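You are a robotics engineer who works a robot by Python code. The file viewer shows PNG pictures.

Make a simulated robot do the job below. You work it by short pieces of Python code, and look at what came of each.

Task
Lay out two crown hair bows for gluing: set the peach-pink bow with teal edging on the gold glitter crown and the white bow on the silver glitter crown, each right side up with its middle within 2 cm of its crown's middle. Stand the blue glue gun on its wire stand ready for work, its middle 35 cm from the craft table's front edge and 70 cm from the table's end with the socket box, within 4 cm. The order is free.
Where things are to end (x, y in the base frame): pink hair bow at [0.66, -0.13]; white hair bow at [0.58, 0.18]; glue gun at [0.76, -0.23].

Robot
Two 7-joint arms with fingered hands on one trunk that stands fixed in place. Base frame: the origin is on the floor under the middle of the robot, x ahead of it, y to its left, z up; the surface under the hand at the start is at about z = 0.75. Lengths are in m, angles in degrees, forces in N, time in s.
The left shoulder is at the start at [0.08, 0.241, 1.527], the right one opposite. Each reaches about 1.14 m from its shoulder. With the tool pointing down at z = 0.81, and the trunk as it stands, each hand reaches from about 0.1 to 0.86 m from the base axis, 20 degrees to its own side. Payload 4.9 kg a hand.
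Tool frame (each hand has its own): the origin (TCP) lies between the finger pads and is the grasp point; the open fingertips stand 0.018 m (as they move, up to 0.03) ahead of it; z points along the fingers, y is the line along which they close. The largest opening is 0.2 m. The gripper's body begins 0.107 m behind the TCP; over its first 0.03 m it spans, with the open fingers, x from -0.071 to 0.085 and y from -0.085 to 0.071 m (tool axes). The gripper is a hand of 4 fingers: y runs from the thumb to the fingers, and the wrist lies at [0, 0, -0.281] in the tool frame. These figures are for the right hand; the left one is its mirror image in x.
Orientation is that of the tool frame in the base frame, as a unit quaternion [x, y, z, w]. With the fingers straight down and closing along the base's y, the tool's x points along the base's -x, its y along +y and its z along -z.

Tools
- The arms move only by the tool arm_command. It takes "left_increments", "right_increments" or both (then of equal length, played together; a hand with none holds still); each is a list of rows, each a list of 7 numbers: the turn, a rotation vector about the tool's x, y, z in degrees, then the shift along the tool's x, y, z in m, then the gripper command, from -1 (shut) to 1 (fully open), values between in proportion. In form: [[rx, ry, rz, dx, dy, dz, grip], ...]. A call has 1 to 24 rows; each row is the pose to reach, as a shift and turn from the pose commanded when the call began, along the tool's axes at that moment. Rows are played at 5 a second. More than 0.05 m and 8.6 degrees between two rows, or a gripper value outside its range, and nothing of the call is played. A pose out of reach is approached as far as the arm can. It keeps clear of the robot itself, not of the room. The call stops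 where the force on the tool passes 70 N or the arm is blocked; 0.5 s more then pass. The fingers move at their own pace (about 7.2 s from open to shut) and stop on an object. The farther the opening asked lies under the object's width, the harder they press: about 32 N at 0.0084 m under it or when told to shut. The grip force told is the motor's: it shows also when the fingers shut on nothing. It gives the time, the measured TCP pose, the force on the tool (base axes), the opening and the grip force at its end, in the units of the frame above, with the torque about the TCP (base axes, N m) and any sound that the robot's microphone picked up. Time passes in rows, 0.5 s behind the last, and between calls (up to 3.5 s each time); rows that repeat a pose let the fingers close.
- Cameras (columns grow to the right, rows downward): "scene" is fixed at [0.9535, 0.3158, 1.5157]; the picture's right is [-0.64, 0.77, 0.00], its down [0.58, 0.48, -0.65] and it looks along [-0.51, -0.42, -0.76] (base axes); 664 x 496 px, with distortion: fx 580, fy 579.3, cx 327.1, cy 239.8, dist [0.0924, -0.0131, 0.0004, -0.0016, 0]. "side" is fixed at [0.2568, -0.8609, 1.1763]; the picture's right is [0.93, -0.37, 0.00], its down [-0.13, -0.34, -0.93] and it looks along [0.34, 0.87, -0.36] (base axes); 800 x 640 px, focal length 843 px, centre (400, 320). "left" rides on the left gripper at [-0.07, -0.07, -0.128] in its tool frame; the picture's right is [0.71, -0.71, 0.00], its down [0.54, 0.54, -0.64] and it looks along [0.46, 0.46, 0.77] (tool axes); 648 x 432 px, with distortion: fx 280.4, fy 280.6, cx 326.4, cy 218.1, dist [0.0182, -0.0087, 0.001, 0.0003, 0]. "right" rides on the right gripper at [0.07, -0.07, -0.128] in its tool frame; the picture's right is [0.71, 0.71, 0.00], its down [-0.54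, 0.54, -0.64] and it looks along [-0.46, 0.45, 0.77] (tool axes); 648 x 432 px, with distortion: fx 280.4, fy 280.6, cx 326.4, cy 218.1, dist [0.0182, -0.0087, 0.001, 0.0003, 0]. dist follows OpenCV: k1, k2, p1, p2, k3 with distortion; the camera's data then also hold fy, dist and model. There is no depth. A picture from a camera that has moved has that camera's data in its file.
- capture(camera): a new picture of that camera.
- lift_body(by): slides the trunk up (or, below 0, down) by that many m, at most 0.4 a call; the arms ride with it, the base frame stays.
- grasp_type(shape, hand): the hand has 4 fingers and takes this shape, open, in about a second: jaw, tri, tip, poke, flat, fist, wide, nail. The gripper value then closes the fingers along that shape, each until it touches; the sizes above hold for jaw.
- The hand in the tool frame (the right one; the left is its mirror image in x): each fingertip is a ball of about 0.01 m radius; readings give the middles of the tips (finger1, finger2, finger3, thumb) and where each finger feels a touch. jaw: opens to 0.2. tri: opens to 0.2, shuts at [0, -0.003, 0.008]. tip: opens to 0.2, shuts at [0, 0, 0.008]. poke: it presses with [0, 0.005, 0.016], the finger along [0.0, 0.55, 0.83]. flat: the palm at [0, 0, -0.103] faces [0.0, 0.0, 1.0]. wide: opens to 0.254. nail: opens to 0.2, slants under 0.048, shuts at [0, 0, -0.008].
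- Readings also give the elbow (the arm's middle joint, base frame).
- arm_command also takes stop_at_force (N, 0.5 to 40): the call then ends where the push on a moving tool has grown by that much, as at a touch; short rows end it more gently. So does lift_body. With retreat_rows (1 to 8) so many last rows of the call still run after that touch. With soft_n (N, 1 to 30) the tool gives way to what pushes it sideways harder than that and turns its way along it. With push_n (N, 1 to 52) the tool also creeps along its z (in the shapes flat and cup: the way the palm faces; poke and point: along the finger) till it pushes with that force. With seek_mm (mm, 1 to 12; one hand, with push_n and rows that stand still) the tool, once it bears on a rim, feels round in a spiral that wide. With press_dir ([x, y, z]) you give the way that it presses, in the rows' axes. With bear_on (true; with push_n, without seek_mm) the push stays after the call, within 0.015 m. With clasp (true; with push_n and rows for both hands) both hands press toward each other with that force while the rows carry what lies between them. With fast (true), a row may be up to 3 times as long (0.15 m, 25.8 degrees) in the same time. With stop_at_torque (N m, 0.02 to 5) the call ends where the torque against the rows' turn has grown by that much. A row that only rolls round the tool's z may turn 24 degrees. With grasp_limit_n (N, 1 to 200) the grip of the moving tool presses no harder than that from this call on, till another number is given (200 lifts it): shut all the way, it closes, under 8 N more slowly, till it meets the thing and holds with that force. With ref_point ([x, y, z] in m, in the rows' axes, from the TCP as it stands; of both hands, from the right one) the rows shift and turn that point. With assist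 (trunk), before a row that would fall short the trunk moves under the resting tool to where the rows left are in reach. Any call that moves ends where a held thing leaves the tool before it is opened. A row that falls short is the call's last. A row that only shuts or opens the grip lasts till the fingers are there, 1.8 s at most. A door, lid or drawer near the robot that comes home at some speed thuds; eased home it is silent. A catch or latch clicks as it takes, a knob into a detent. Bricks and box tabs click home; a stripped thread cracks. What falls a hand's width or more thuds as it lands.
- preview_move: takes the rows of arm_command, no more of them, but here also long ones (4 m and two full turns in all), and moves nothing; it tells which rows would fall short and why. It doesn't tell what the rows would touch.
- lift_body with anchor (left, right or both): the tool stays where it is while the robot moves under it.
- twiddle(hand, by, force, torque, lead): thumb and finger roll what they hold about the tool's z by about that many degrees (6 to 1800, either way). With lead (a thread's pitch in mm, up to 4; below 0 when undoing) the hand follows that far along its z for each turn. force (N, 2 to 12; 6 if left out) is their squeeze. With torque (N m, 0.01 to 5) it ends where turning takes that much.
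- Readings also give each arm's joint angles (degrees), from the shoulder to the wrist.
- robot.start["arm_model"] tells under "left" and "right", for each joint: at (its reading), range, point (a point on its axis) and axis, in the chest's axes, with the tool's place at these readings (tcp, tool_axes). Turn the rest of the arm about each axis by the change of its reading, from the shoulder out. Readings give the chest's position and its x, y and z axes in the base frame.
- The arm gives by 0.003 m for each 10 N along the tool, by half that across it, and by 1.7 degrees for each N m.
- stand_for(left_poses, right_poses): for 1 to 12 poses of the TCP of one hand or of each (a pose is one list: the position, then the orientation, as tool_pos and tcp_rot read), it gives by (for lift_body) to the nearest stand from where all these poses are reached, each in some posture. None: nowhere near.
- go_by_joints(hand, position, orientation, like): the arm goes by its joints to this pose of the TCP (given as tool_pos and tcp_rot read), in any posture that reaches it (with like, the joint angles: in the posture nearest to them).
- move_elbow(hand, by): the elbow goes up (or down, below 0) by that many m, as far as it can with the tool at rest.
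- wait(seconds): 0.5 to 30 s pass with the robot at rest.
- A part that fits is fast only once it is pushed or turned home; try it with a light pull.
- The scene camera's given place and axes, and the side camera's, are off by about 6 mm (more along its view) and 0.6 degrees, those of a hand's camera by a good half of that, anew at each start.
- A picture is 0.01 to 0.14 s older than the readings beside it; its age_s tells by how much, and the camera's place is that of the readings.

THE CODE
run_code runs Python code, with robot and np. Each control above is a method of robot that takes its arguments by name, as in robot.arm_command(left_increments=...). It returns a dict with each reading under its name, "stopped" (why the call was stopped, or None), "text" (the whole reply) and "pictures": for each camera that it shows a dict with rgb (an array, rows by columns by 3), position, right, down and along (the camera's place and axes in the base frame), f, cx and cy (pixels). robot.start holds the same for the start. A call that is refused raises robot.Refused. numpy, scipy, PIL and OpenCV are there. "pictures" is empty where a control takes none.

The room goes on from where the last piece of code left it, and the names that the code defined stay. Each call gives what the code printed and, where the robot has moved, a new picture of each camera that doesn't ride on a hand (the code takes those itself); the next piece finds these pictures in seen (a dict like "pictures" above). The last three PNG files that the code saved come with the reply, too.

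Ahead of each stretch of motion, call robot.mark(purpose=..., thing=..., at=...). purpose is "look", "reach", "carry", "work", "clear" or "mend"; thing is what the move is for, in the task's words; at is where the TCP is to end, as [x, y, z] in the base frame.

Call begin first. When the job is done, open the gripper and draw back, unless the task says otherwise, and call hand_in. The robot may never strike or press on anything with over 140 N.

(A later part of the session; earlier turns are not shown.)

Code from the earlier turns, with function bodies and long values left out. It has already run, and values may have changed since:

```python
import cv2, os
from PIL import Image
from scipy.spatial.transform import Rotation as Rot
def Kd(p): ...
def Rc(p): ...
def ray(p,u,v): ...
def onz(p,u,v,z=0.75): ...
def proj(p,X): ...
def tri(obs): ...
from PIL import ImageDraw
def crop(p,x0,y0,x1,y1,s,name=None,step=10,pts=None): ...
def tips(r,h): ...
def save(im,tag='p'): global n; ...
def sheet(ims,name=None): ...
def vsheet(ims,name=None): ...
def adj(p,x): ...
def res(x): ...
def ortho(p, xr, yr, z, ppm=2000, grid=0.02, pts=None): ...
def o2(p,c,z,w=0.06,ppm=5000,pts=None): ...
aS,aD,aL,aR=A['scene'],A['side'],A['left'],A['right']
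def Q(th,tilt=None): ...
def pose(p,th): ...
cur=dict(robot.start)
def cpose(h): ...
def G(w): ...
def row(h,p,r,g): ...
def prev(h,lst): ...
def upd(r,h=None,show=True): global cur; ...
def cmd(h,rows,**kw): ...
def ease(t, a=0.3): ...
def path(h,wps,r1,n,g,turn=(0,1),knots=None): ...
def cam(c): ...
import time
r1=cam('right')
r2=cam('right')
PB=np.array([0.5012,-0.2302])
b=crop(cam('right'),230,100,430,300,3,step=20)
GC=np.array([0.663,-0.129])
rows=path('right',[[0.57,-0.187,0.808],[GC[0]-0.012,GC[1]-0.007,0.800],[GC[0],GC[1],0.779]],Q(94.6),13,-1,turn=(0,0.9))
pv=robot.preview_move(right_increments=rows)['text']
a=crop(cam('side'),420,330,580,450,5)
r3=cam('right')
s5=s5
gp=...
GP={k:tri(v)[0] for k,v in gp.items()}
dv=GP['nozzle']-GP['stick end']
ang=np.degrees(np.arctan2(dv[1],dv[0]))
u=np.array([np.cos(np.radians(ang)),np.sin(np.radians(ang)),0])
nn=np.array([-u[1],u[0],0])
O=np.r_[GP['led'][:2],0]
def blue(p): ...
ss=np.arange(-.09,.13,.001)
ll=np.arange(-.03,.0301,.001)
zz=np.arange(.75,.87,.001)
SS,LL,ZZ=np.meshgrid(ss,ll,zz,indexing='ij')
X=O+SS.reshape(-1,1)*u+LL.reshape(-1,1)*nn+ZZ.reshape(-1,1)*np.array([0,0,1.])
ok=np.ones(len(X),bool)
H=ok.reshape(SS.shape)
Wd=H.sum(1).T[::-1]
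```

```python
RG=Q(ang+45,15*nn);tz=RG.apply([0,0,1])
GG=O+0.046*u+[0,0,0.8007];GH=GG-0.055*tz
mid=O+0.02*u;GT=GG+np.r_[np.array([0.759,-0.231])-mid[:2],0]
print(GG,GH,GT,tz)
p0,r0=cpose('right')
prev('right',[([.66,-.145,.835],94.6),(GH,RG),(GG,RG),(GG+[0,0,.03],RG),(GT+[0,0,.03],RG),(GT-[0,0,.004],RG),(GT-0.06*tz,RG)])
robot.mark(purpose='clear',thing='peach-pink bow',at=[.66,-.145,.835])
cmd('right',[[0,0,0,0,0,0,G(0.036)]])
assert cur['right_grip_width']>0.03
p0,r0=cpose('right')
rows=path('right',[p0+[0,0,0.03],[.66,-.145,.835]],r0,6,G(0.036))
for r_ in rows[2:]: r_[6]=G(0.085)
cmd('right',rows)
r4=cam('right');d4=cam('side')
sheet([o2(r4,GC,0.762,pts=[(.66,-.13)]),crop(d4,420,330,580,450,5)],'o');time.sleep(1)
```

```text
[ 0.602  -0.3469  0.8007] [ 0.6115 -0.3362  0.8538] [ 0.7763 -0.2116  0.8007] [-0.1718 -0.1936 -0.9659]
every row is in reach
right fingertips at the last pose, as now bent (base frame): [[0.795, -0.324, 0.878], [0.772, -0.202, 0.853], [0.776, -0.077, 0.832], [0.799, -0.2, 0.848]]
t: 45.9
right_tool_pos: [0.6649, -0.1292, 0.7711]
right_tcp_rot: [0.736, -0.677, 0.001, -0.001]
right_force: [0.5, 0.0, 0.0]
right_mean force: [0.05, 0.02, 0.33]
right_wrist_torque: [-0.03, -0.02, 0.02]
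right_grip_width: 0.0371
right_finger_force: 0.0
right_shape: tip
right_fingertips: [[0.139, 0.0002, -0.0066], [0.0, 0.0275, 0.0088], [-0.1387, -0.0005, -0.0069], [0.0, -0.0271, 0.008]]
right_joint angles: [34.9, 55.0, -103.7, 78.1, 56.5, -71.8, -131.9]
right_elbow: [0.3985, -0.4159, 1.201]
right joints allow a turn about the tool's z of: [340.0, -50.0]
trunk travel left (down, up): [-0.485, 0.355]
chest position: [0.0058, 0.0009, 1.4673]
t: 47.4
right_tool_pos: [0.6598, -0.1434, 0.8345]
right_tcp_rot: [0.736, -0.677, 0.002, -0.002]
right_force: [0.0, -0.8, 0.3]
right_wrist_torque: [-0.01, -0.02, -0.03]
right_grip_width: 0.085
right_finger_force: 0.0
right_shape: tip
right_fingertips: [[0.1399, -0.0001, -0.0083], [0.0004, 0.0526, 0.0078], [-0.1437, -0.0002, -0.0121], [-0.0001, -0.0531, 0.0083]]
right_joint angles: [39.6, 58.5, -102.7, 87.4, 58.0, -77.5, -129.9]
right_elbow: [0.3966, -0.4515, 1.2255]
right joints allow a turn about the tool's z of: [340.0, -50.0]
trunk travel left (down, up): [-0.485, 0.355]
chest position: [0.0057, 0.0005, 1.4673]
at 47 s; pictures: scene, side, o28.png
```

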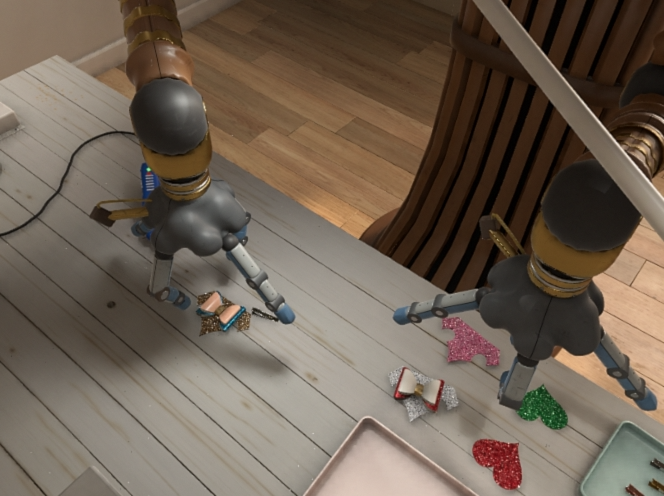

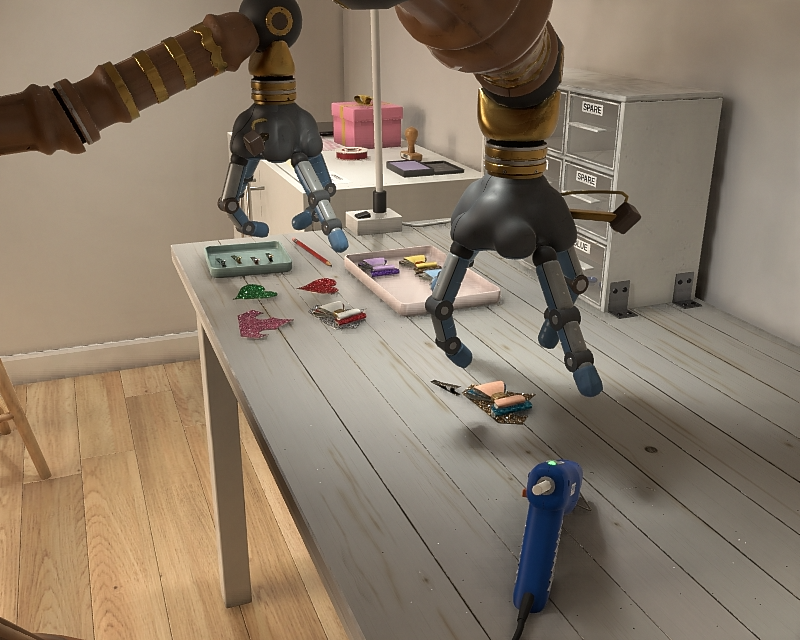

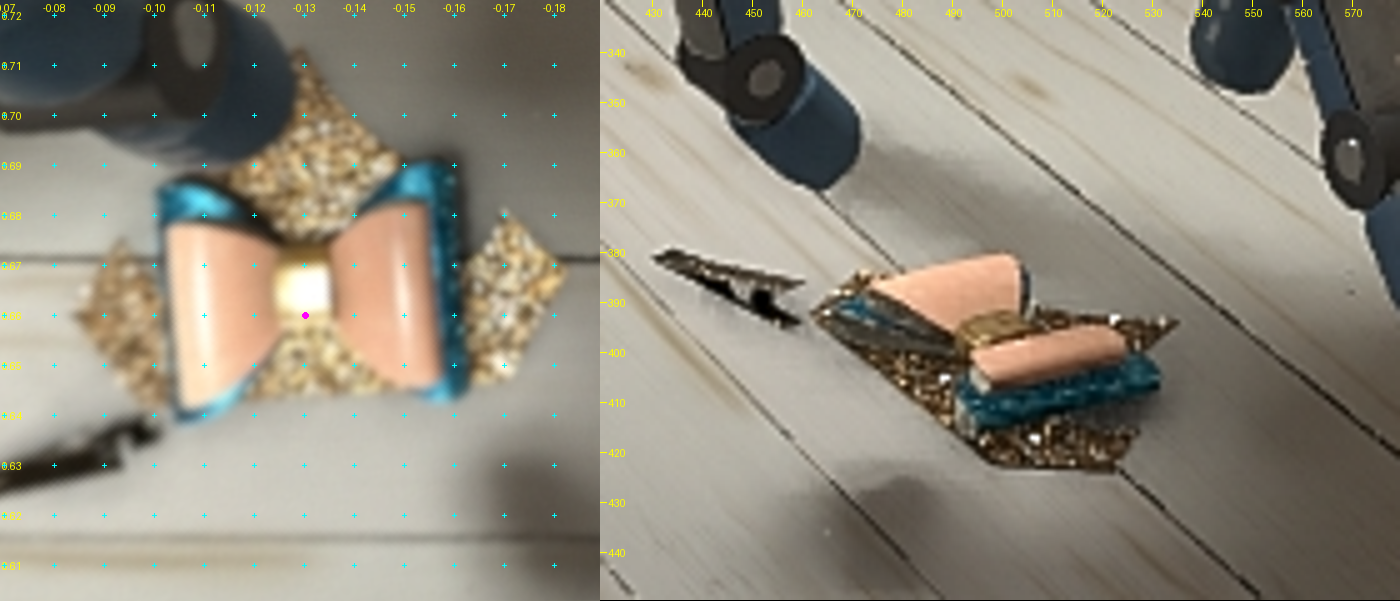

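```python
robot.mark(purpose='reach',thing='blue glue gun',at=[float(x) for x in GG])
upd(robot.grasp_type(shape='jaw',hand='right'),'right',show=False)
rows=path('right',[[0.64,-0.22,0.852],GH],RG,17,G(0.085))
pv=robot.preview_move(right_increments=rows)['text'];print(pv)
assert 'every row' in pv
cmd('right',rows)
def slz(X): X=np.atleast_2d(X); return np.c_[(X-O)@u,(X-O)@nn,X[:,2]]
print(slz(tips(cur,'right')))
r5=cam('right');d5=cam('side')
save(crop(r5,0,0,648,432,2,step=20))
def sidev(p,lat,off=np.zeros(3),ppm=5000,pts=()):
    ss=np.arange(-.1,.13,1/ppm);zz=np.arange(.88,.74,-1/ppm);SS,ZZ=np.meshgrid(ss,zz)
    X=O+off+SS.reshape(-1,1)*u+lat*nn+ZZ.reshape(-1,1)*np.array([0,0,1.])
    uv=proj(p,X).astype(np.float32).reshape(*SS.shape,2)
    im=Image.fromarray(cv2.remap(p['rgb'],uv[...,0],uv[...,1],cv2.INTER_CUBIC));d=ImageDraw.Draw(im)
    for s in np.arange(-.1,.13,.01):
        d.text(((s+.1)*ppm-12,2),f'{s:.2f}',fill=(255,255,0))
        for z in np.arange(.75,.88,.01):
            x=(s+.1)*ppm;y=(.88-z)*ppm;d.line([x-2,y,x+2,y],fill=(0,255,255));d.text((2,y-5),f'{z:.2f}',fill=(255,255,0))
    for s,z in pts:
        x=(s+.1)*ppm;y=(.88-z)*ppm;d.ellipse([x-50,y-50,x+50,y+50],outline=(255,0,255))
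    return im
save(sidev(r5,-0.014,pts=[(0.02,0.7995),(0.068,0.7865)]));time.sleep(1.5)
```

```text
every row is in reach
right fingertips at the last pose, as now bent (base frame): [[0.618, -0.448, 0.866], [0.503, -0.344, 0.866], [0.602, -0.232, 0.826], [0.719, -0.335, 0.825]]
t: 52.1
right_tool_pos: [0.6109, -0.3387, 0.8537]
right_tcp_rot: [0.723, -0.679, 0.0, 0.131]
right_force: [0.4, -0.5, 0.2]
right_wrist_torque: [0.01, -0.02, -0.02]
right_grip_width: 0.0857
right_finger_force: 0.0
right_shape: jaw
right_fingertips: [[0.052, 0.0003, 0.0076], [0.0001, 0.0518, 0.0076], [-0.0527, 0.0, 0.0086], [-0.0002, -0.0525, 0.0076]]
right_joint angles: [52.3, 65.1, -108.6, 89.2, 63.5, -87.8, -138.4]
right_elbow: [0.3578, -0.5345, 1.2662]
right joints allow a turn about the tool's z of: [340.0, -40.0]
trunk travel left (down, up): [-0.485, 0.355]
chest position: [0.0052, -0.0025, 1.4671]
[[ 0.0204 -0.0378  0.8557]
 [ 0.0205  0.0353  0.8562]
 [ 0.0917  0.0363  0.836 ]
 [ 0.0921 -0.038   0.8364]]
at 52 s; pictures: scene, side, p29.png, p30.png
```

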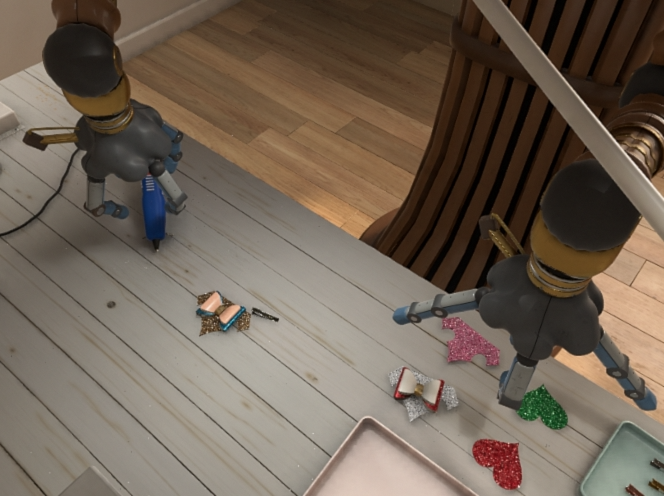

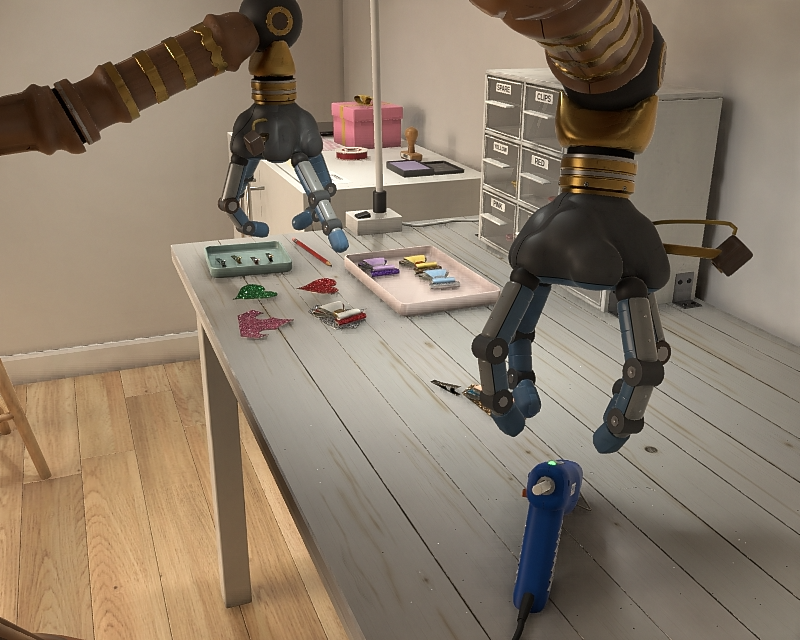

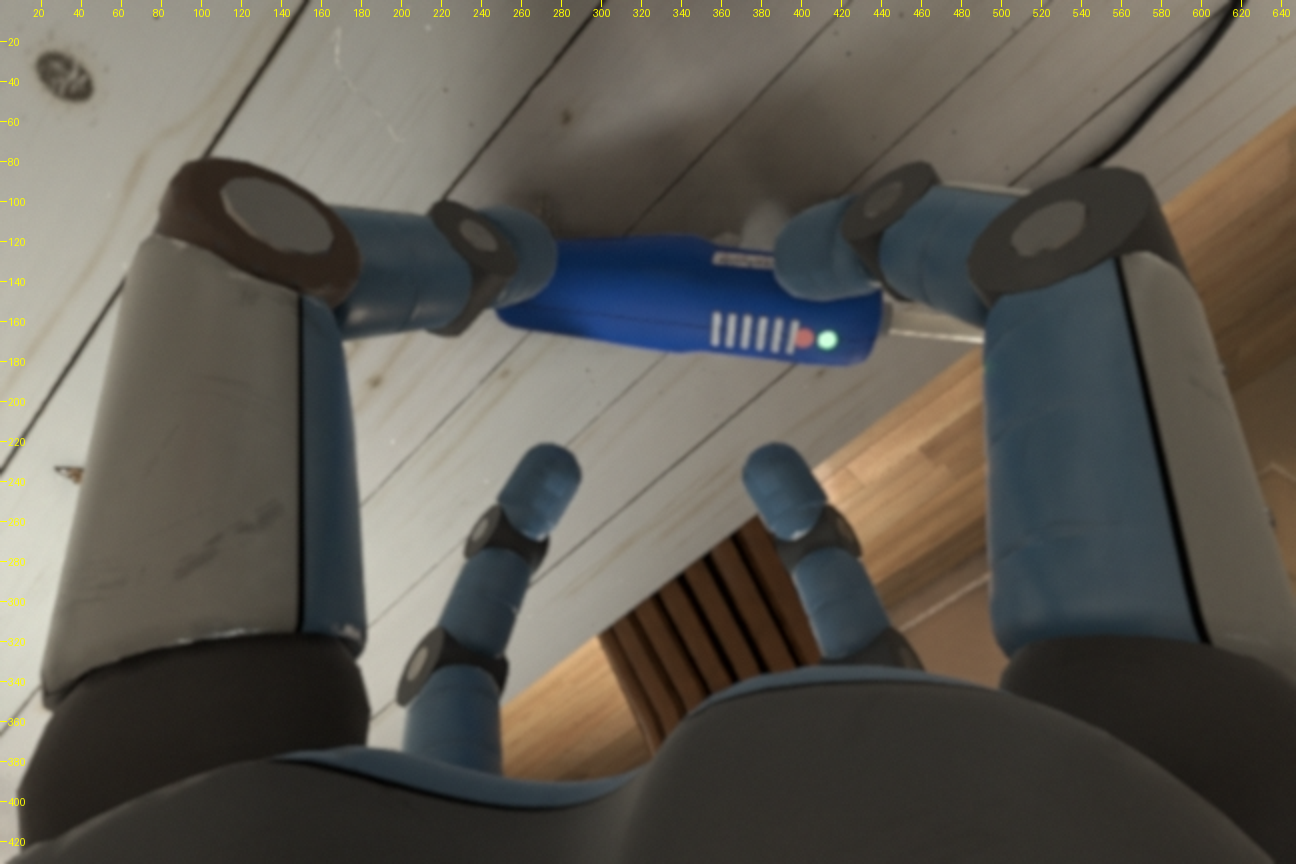

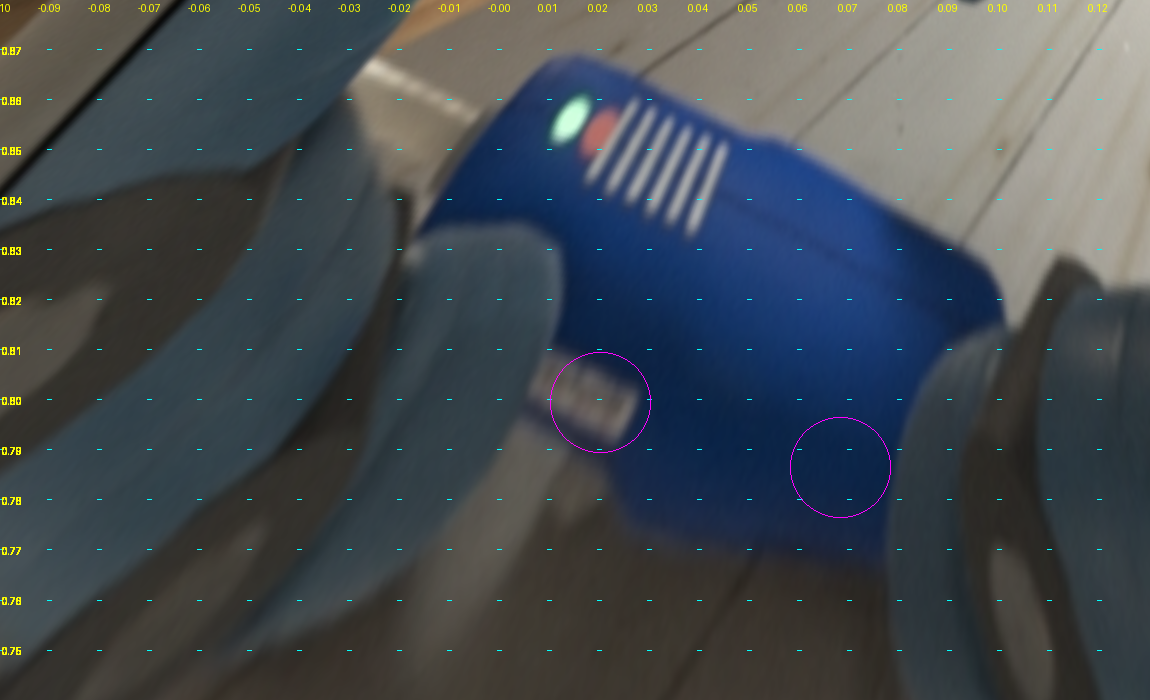

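```python
print(slz(onz(r5,413,169.5,0.8379)))
GG=O+0.0465*u+[0,0,0.8002]
cmd('right',path('right',[GG],RG,7,G(0.085)))
print(slz(tips(cur,'right')))
lat=slz(tips(cur,'right'))[:,1].mean();print(lat)
a=crop(cam('side'),470,400,650,640,4)
if cur['stopped'] is None and abs(lat)<0.0025:
    cmd('right',[[0,0,0,0,0,0,-1]]*2,grasp_limit_n=15)
    print(slz(tips(cur,'right')))
r6=cam('right')
sheet([a,crop(cam('side'),470,400,650,640,4)],'o')
save(crop(r6,0,0,648,432,2,step=20));time.sleep(1.5)
```

```text
[[ 0.0017 -0.0016  0.8379]]
t: 53.8
right_tool_pos: [0.6017, -0.3467, 0.7997]
right_tcp_rot: [0.721, -0.68, 0.003, 0.133]
right_force: [-1.0, 0.4, 0.5]
right_wrist_torque: [0.04, 0.04, -0.03]
right_grip_width: 0.0857
right_finger_force: 0.1
right_shape: jaw
right_fingertips: [[0.052, 0.0003, 0.0076], [0.0001, 0.0518, 0.0076], [-0.0527, 0.0, 0.0086], [-0.0002, -0.0525, 0.0076]]
right_joint angles: [51.9, 62.1, -111.7, 84.4, 60.7, -83.3, -139.7]
right_elbow: [0.3505, -0.5215, 1.2412]
right joints allow a turn about the tool's z of: [350.0, -40.0]
trunk travel left (down, up): [-0.485, 0.355]
chest position: [0.0051, -0.0025, 1.4673]
[[ 0.0082 -0.0361  0.8021]
 [ 0.0086  0.037   0.8021]
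 [ 0.0796  0.0376  0.7816]
 [ 0.0798 -0.0366  0.7825]]
0.00046704839951710805
t: 56.3
right_tool_pos: [0.6017, -0.3471, 0.7999]
right_tcp_rot: [0.722, -0.679, 0.004, 0.132]
right_force: [0.2, -0.3, -0.4]
right_mean force: [0.0, -0.1, 0.07]
right_wrist_torque: [0.0, -0.03, -0.01]
right_grip_width: 0.0505
right_finger_force: 14.9
right_shape: jaw
right_fingertips: [[0.0327, -0.003, 0.006], [-0.0014, 0.0327, 0.0061], [-0.0295, 0.0025, 0.0072], [-0.0001, -0.0317, 0.006]]
right_touch: [[0.0274, 0.0022, 0.0052], [0.0035, 0.0259, 0.0055], [-0.0248, -0.0023, 0.0081], [-0.0059, -0.0282, 0.0068]]
right_joint angles: [52.0, 62.1, -111.7, 84.5, 60.6, -83.2, -139.6]
right_elbow: [0.3484, -0.5222, 1.2444]
right joints allow a turn about the tool's z of: [350.0, -40.0]
trunk travel left (down, up): [-0.485, 0.355]
chest position: [0.0051, -0.0025, 1.4673]
[[ 0.0238 -0.0252  0.7996]
 [ 0.0226  0.0242  0.7998]
 [ 0.0621  0.0228  0.788 ]
 [ 0.0658 -0.0222  0.7882]]
at 56 s; pictures: scene, side, o31.png, p32.png
```

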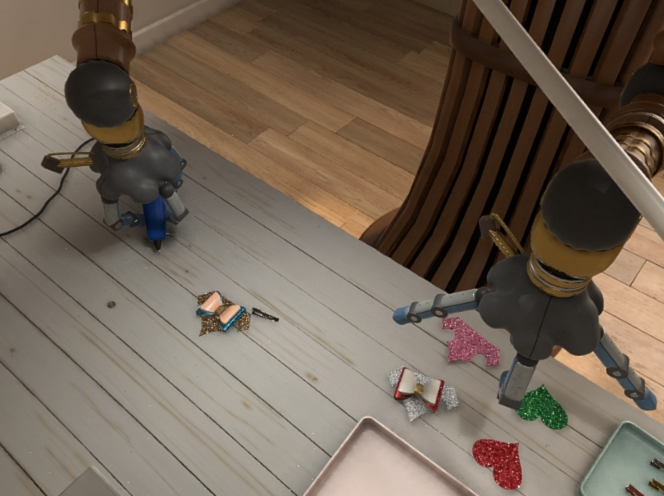

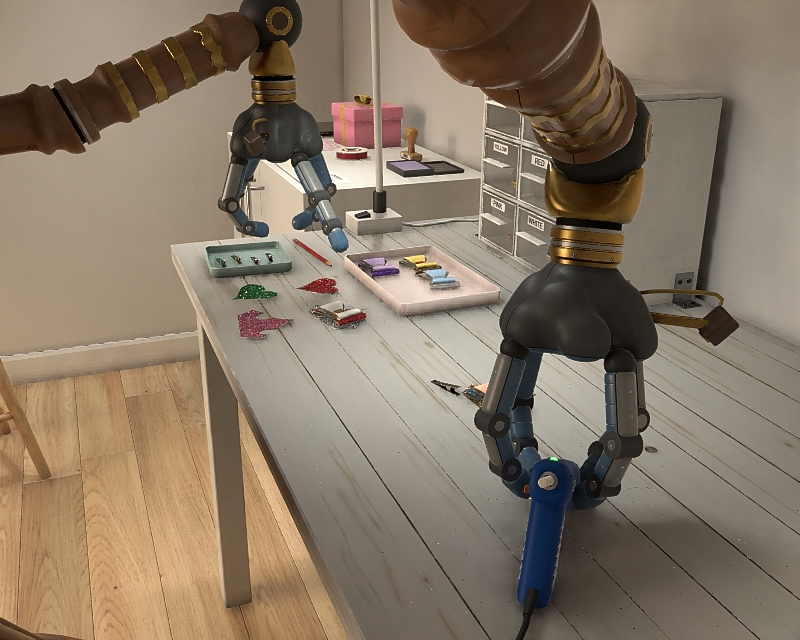

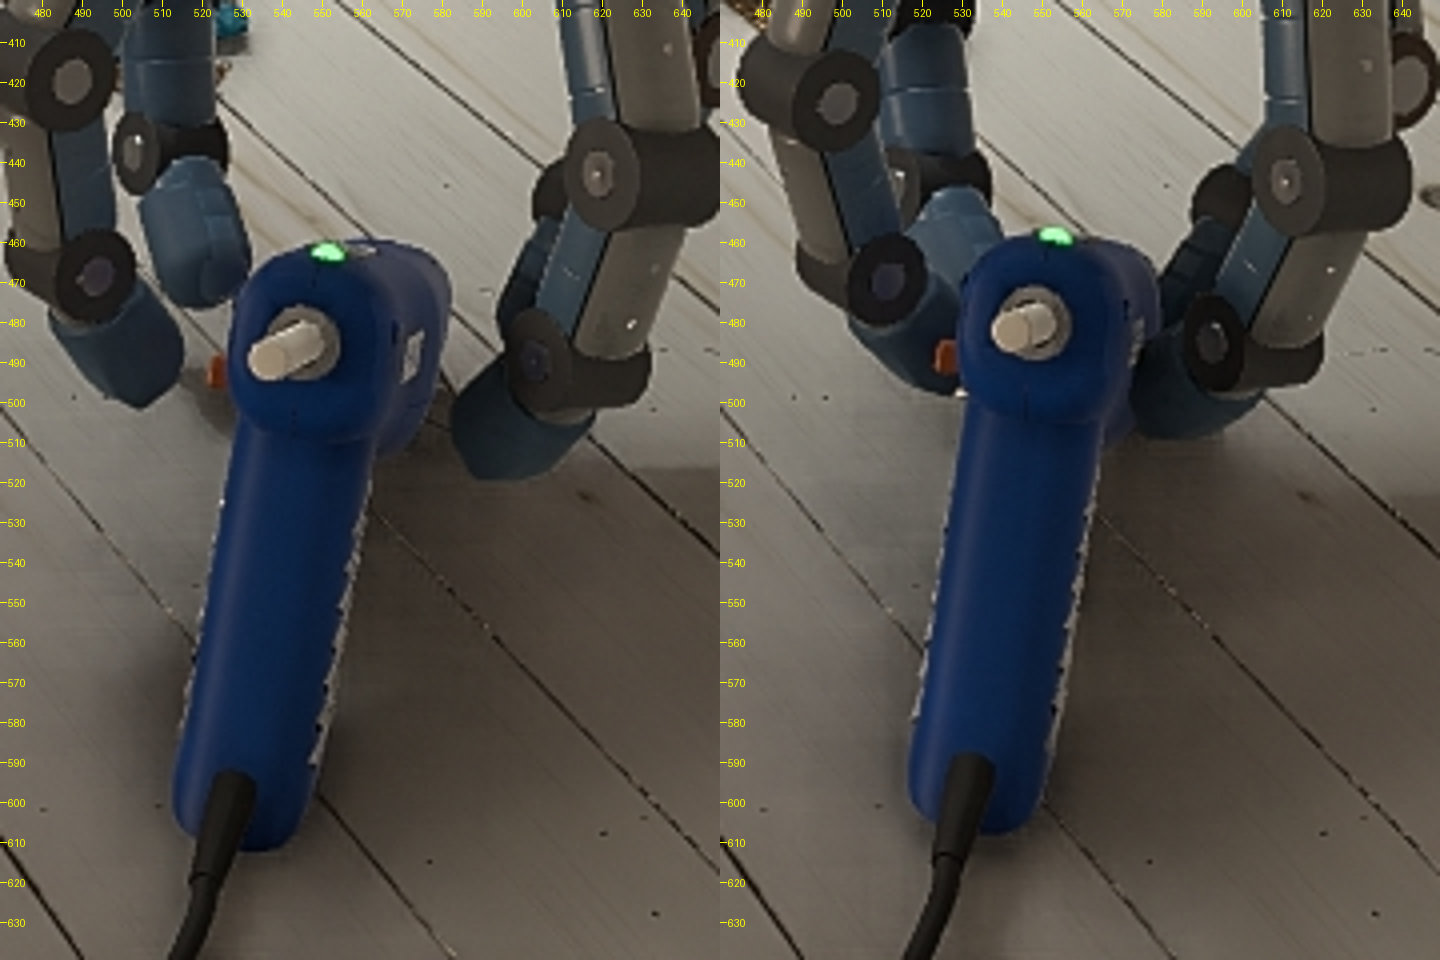

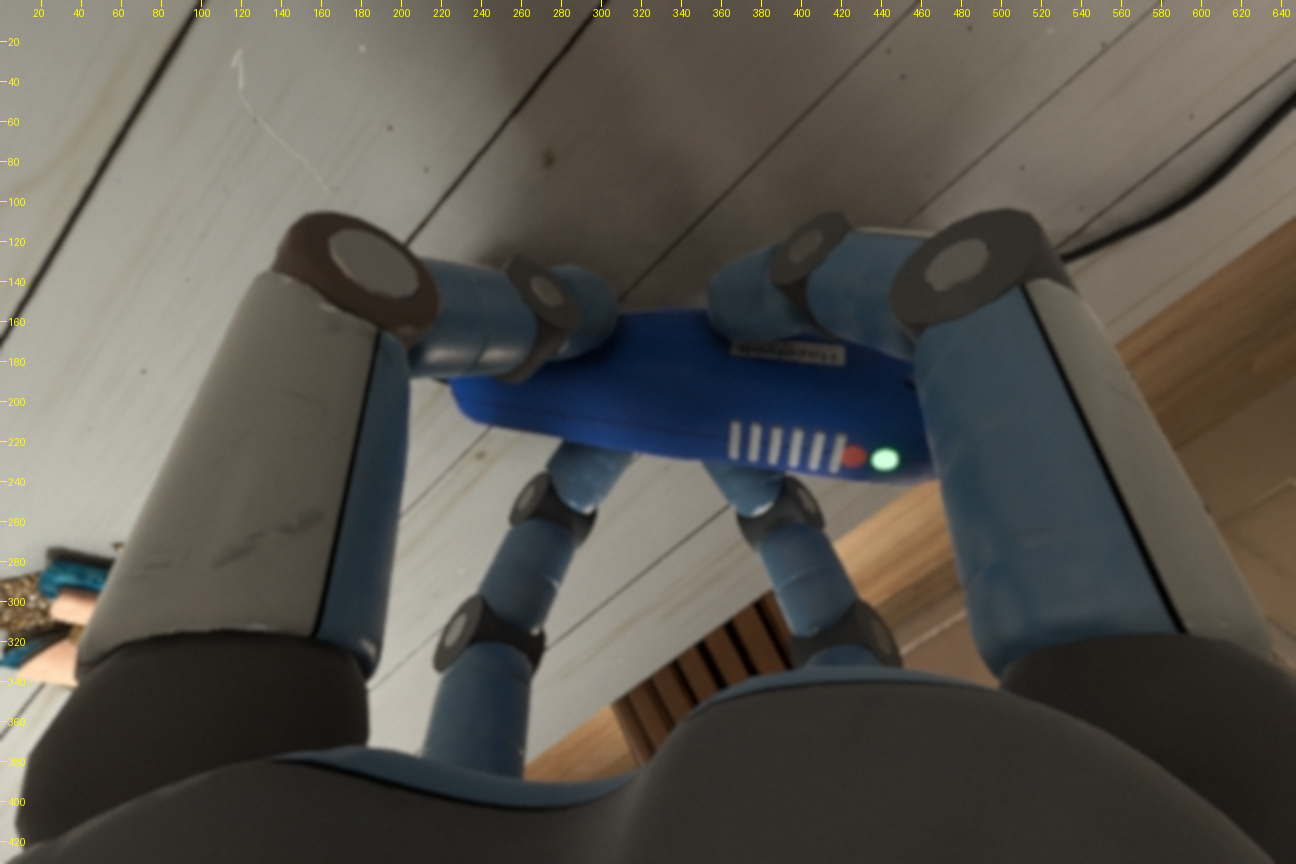

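```python
pg,rg=cpose('right')
GT=pg+np.r_[np.array([0.759,-0.231])-mid[:2],0]
robot.mark(purpose='carry',thing='blue glue gun',at=[float(x) for x in GT])
dvv=GT-pg
rows=path('right',[pg+0.02*dvv+[0,0,0.02],pg+0.2*dvv+[0,0,0.033],pg+0.8*dvv+[0,0,0.033],GT+[0,0,0.013]],rg,16,-1)
pv=robot.preview_move(right_increments=rows+[row('right',GT-[0,0,.006],rg,-1)])['text'];print(pv)
assert 'every row' in pv
cmd('right',rows)
r7=cam('right');d7=cam('side');s7=cam('scene')
save(crop(r7,0,0,648,432,2,step=20))
sheet([crop(d7,540,320,740,560,4),crop(s7,0,180,220,420,4)],'o');time.sleep(1.5)
```

```text
every row is in reach
right fingertips at the last pose, as now bent (base frame): [[0.782, -0.245, 0.794], [0.745, -0.212, 0.794], [0.772, -0.184, 0.783], [0.808, -0.211, 0.783]]
t: 60.7
right_tool_pos: [0.7777, -0.2127, 0.8139]
right_tcp_rot: [0.722, -0.679, 0.007, 0.133]
right_force: [0.7, 0.3, -1.9]
right_wrist_torque: [0.04, -0.03, 0.01]
right_grip_width: 0.05
right_finger_force: 14.6
right_shape: jaw
right_fingertips: [[0.0332, -0.0013, 0.0072], [-0.0014, 0.0327, 0.0061], [-0.0299, 0.0028, 0.006], [-0.0003, -0.0321, 0.0068]]
right_touch: [[0.028, 0.0017, 0.0053], [0.0032, 0.0272, 0.0061], [-0.0255, -0.0024, 0.0081], [-0.0044, -0.0279, 0.0071]]
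right_joint angles: [15.3, 63.2, -95.3, 40.6, 70.1, -81.0, -152.3]
right_elbow: [0.4737, -0.3043, 1.2613]
right joints allow a turn about the tool's z of: [330.0, -20.0]
trunk travel left (down, up): [-0.485, 0.355]
chest position: [0.0061, 0.0003, 1.4656]
at 61 s; pictures: scene, side, p33.png, o34.png
```

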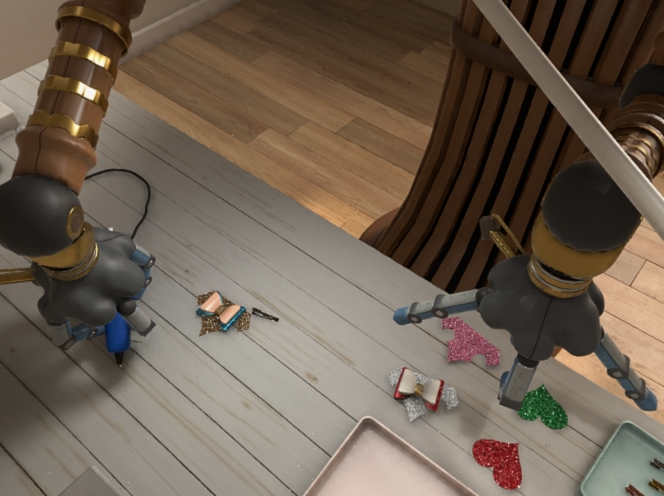

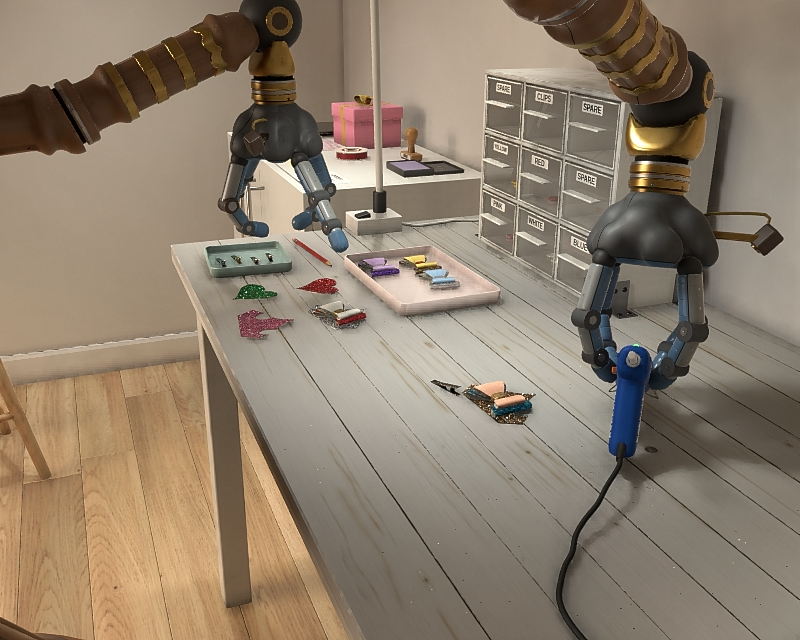

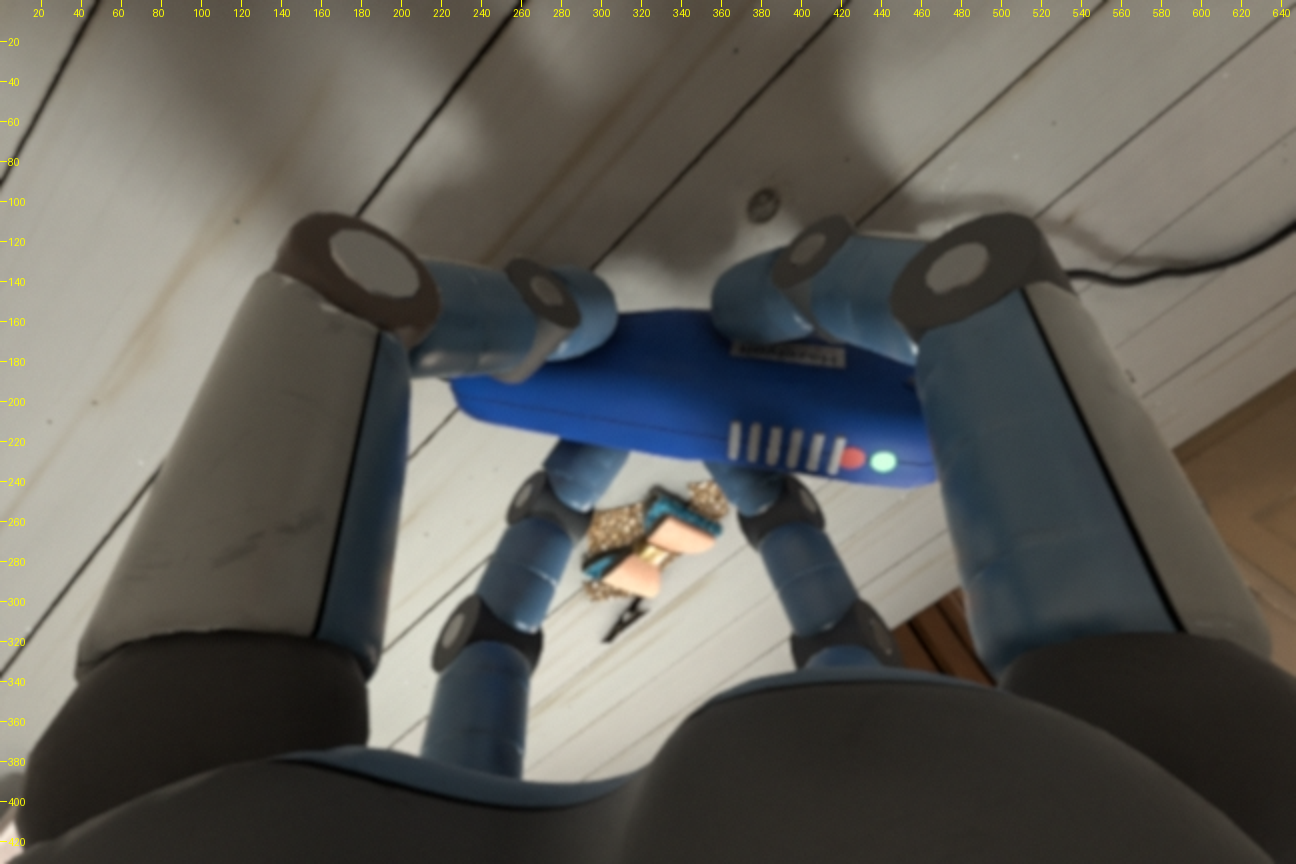

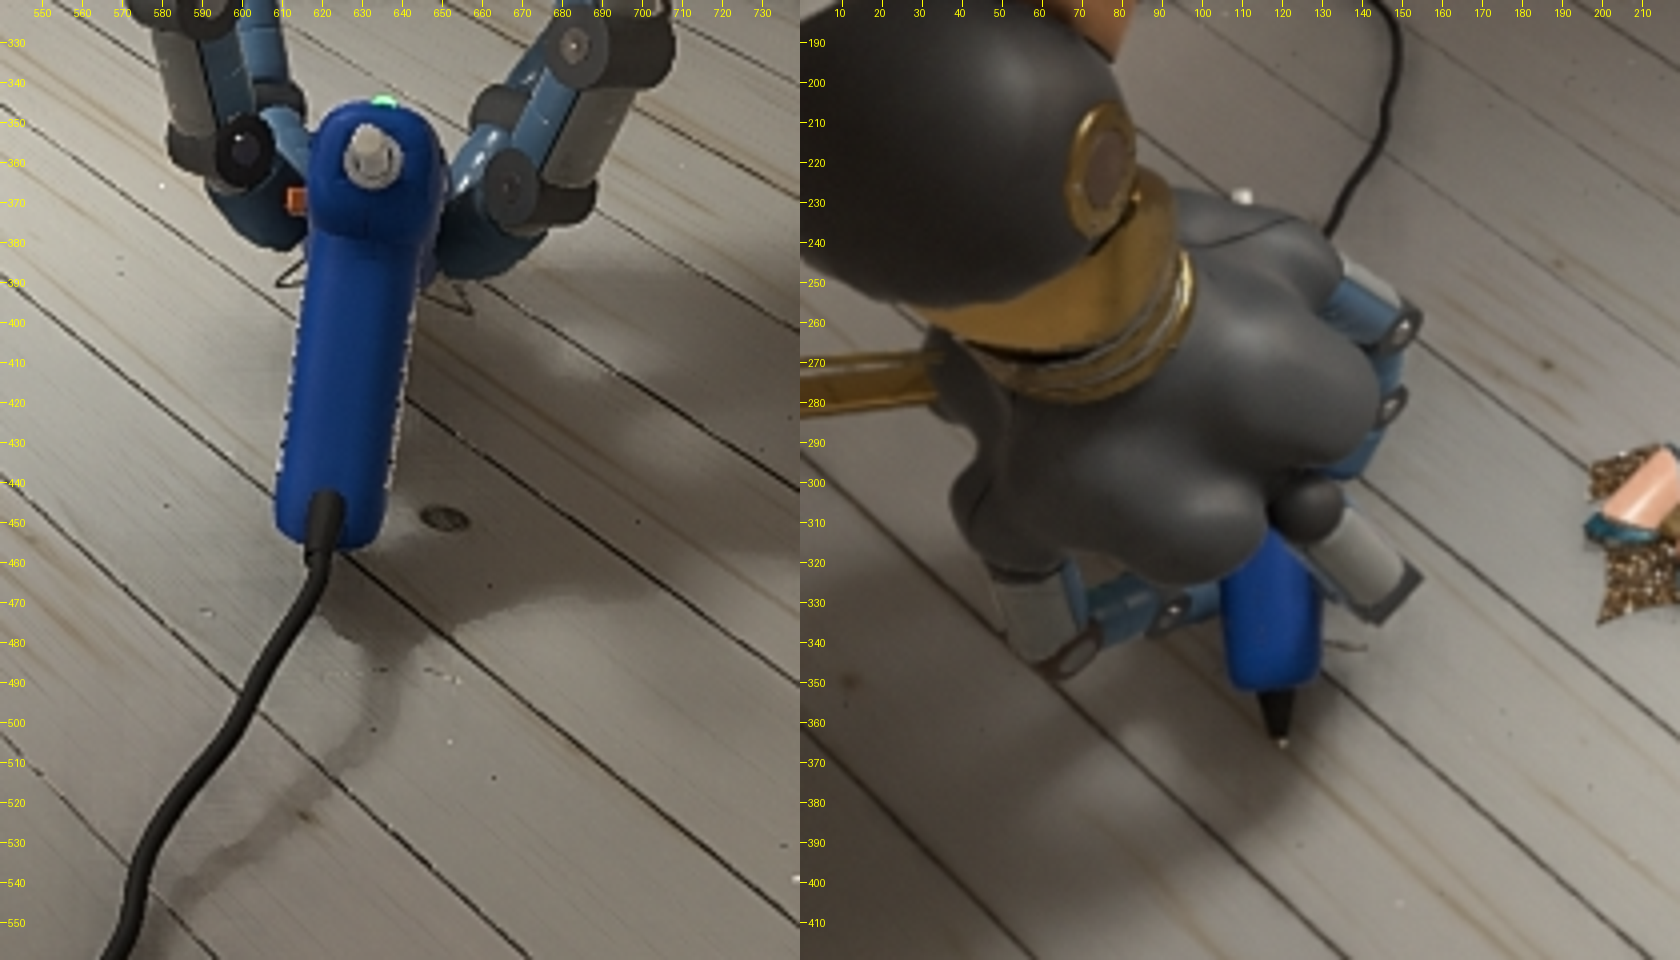

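```python
RT=Rot.from_rotvec(np.radians(-1.2)*nn)*rg
cmd('right',[row('right',GT+[0,0,dz],RT,-1) for dz in (0.009,0.005,0.002,0.0,-0.0015,-0.003)],stop_at_force=3)
d8=cam('side');s8=cam('scene');off=np.array(cur['right_tool_pos'])-pg;off[2]=0
ex=np.array([GP['led'],GP['footL'],onz(aD,590.5,509.5,.751),onz(aD,531,612,.752),GP['nozzle'],GP['stick end']])+off
sheet([crop(d8,560,330,720,500,6,pts=proj(d8,ex)),crop(s8,40,210,180,390,5,pts=proj(s8,ex))],'o');time.sleep(1.5)
```

```text
t: 62.6
right_tool_pos: [0.7763, -0.2099, 0.7982]
right_tcp_rot: [0.719, -0.684, 0.002, 0.121]
right_force: [0.0, 0.1, -0.9]
right_wrist_torque: [0.03, -0.05, -0.05]
right_grip_width: 0.05
right_finger_force: 15.0
right_shape: jaw
right_fingertips: [[0.0332, -0.0013, 0.0072], [-0.0015, 0.0323, 0.0079], [-0.0291, 0.0022, 0.0071], [-0.0003, -0.0321, 0.0068]]
right_touch: [[0.0281, 0.0019, 0.006], [0.0031, 0.0273, 0.0056], [-0.0246, -0.0026, 0.0078], [-0.005, -0.028, 0.0074]]
right_joint angles: [15.0, 62.0, -94.5, 39.0, 69.9, -78.8, -153.0]
right_elbow: [0.4704, -0.3051, 1.2548]
right joints allow a turn about the tool's z of: [330.0, -20.0]
trunk travel left (down, up): [-0.485, 0.355]
chest position: [0.006, 0.0005, 1.4655]
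stopped in row 6 (right hand): the force on the tool changed by as much as was asked; the commanded pose now lies on the row's line, as far along as the tool got
at 63 s; pictures: scene, side, o35.png
```

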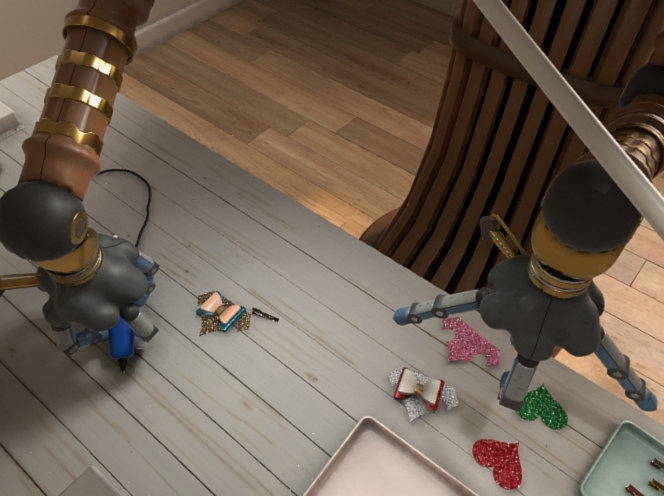

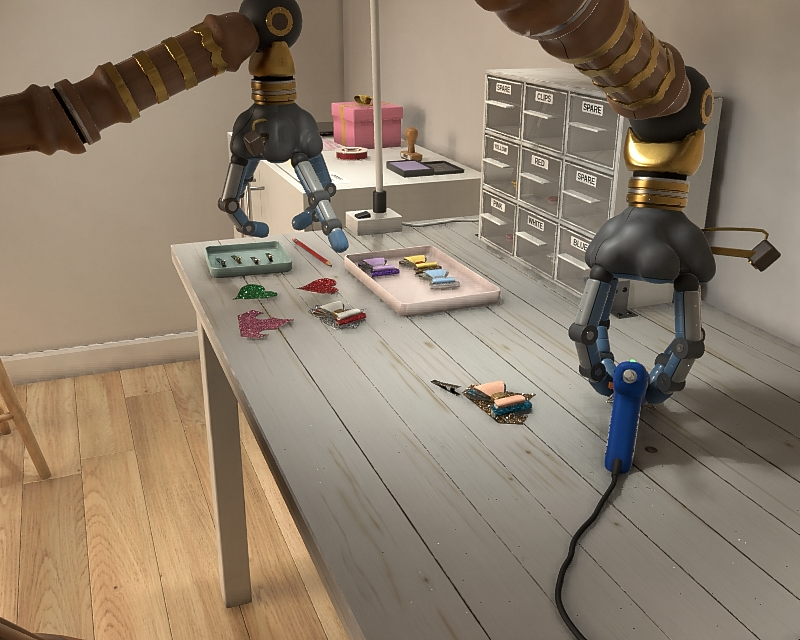

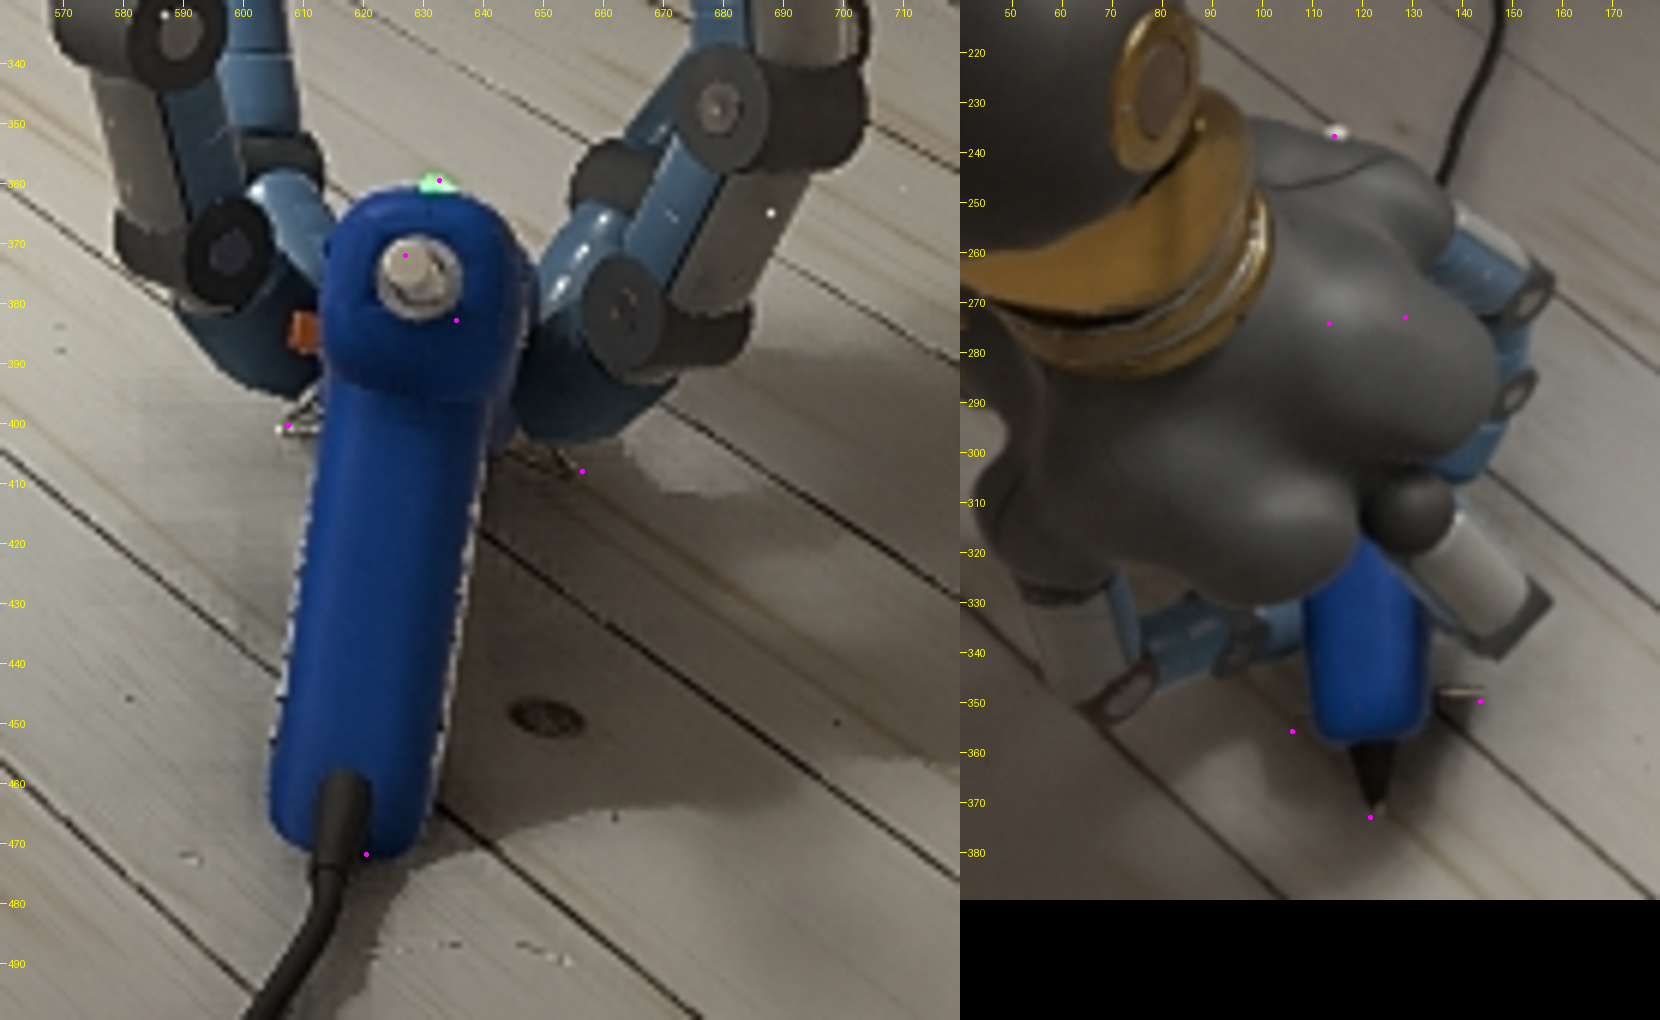

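```python
END=[0.68,-0.37,0.96]
robot.mark(purpose='clear',thing='blue glue gun',at=END)
cmd('right',[[0,0,0,0,0,0,G(0.09)]])
assert cur['right_grip_width']>0.08
a=crop(cam('side'),560,330,720,500,5)
p0,r0=cpose('right')
rows=path('right',[p0-0.06*r0.apply([0,0,1]),[0.778,-0.212,0.925],END],Q(90),14,G(0.09),turn=(0.25,1))
for r_ in rows[5:]: r_[6]=1.0
pv=robot.preview_move(right_increments=rows)['text'];print(pv)
assert 'every row' in pv
cmd('right',rows)
d9=cam('side');s9=cam('scene');r9=cam('right')
sheet([a,crop(d9,560,330,720,500,5,pts=proj(d9,ex)),crop(s9,40,210,180,390,5,pts=proj(s9,ex))],'o')
save(ortho(s9,(0.35,1.0),(-0.7,0.5),0.755,1300,0.1,pts=[(.66,-.13),(.58,.18),(.76,-.23)]))
save(crop(r9,0,0,648,432,2,step=20));time.sleep(1.5)
```

```text
t: 64.0
right_tool_pos: [0.7754, -0.2104, 0.7991]
right_tcp_rot: [0.719, -0.684, 0.003, 0.122]
right_force: [-0.1, 0.2, 0.2]
right_mean force: [0.21, -0.43, 0.52]
right_wrist_torque: [-0.03, -0.02, 0.01]
right_grip_width: 0.0905
right_finger_force: 0.1
right_shape: jaw
right_fingertips: [[0.0546, -0.0005, 0.0079], [0.0002, 0.0537, 0.0075], [-0.0546, 0.0005, 0.0088], [0.0, -0.0541, 0.008]]
right_joint angles: [14.9, 61.9, -94.5, 38.9, 69.9, -78.9, -153.1]
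right_elbow: [0.4707, -0.3024, 1.254]
right joints allow a turn about the tool's z of: [330.0, -20.0]
trunk travel left (down, up): [-0.485, 0.355]
chest position: [0.006, 0.0005, 1.4656]
every row is in reach
right fingertips at the last pose, as now bent (base frame): [[0.681, -0.425, 0.951], [0.627, -0.371, 0.951], [0.681, -0.316, 0.951], [0.736, -0.37, 0.951]]
t: 67.8
right_tool_pos: [0.6814, -0.3707, 0.9584]
right_tcp_rot: [0.709, -0.705, -0.003, 0.0]
right_force: [-0.1, -0.6, -0.4]
right_wrist_torque: [0.0, 0.01, 0.0]
right_grip_width: 0.1997
right_finger_force: 0.0
right_shape: jaw
right_fingertips: [[0.1098, 0.0003, 0.0079], [0.0003, 0.1098, 0.0089], [-0.1095, -0.0003, 0.0075], [0.0001, -0.1099, 0.009]]
right_joint angles: [59.9, 68.0, -96.8, 93.2, 67.6, -84.8, -144.7]
right_elbow: [0.3232, -0.5788, 1.2961]
right joints allow a turn about the tool's z of: [340.0, -30.0]
trunk travel left (down, up): [-0.485, 0.355]
chest position: [0.0057, -0.0025, 1.4671]
at 68 s; pictures: scene, side, p37.png, p38.png
```

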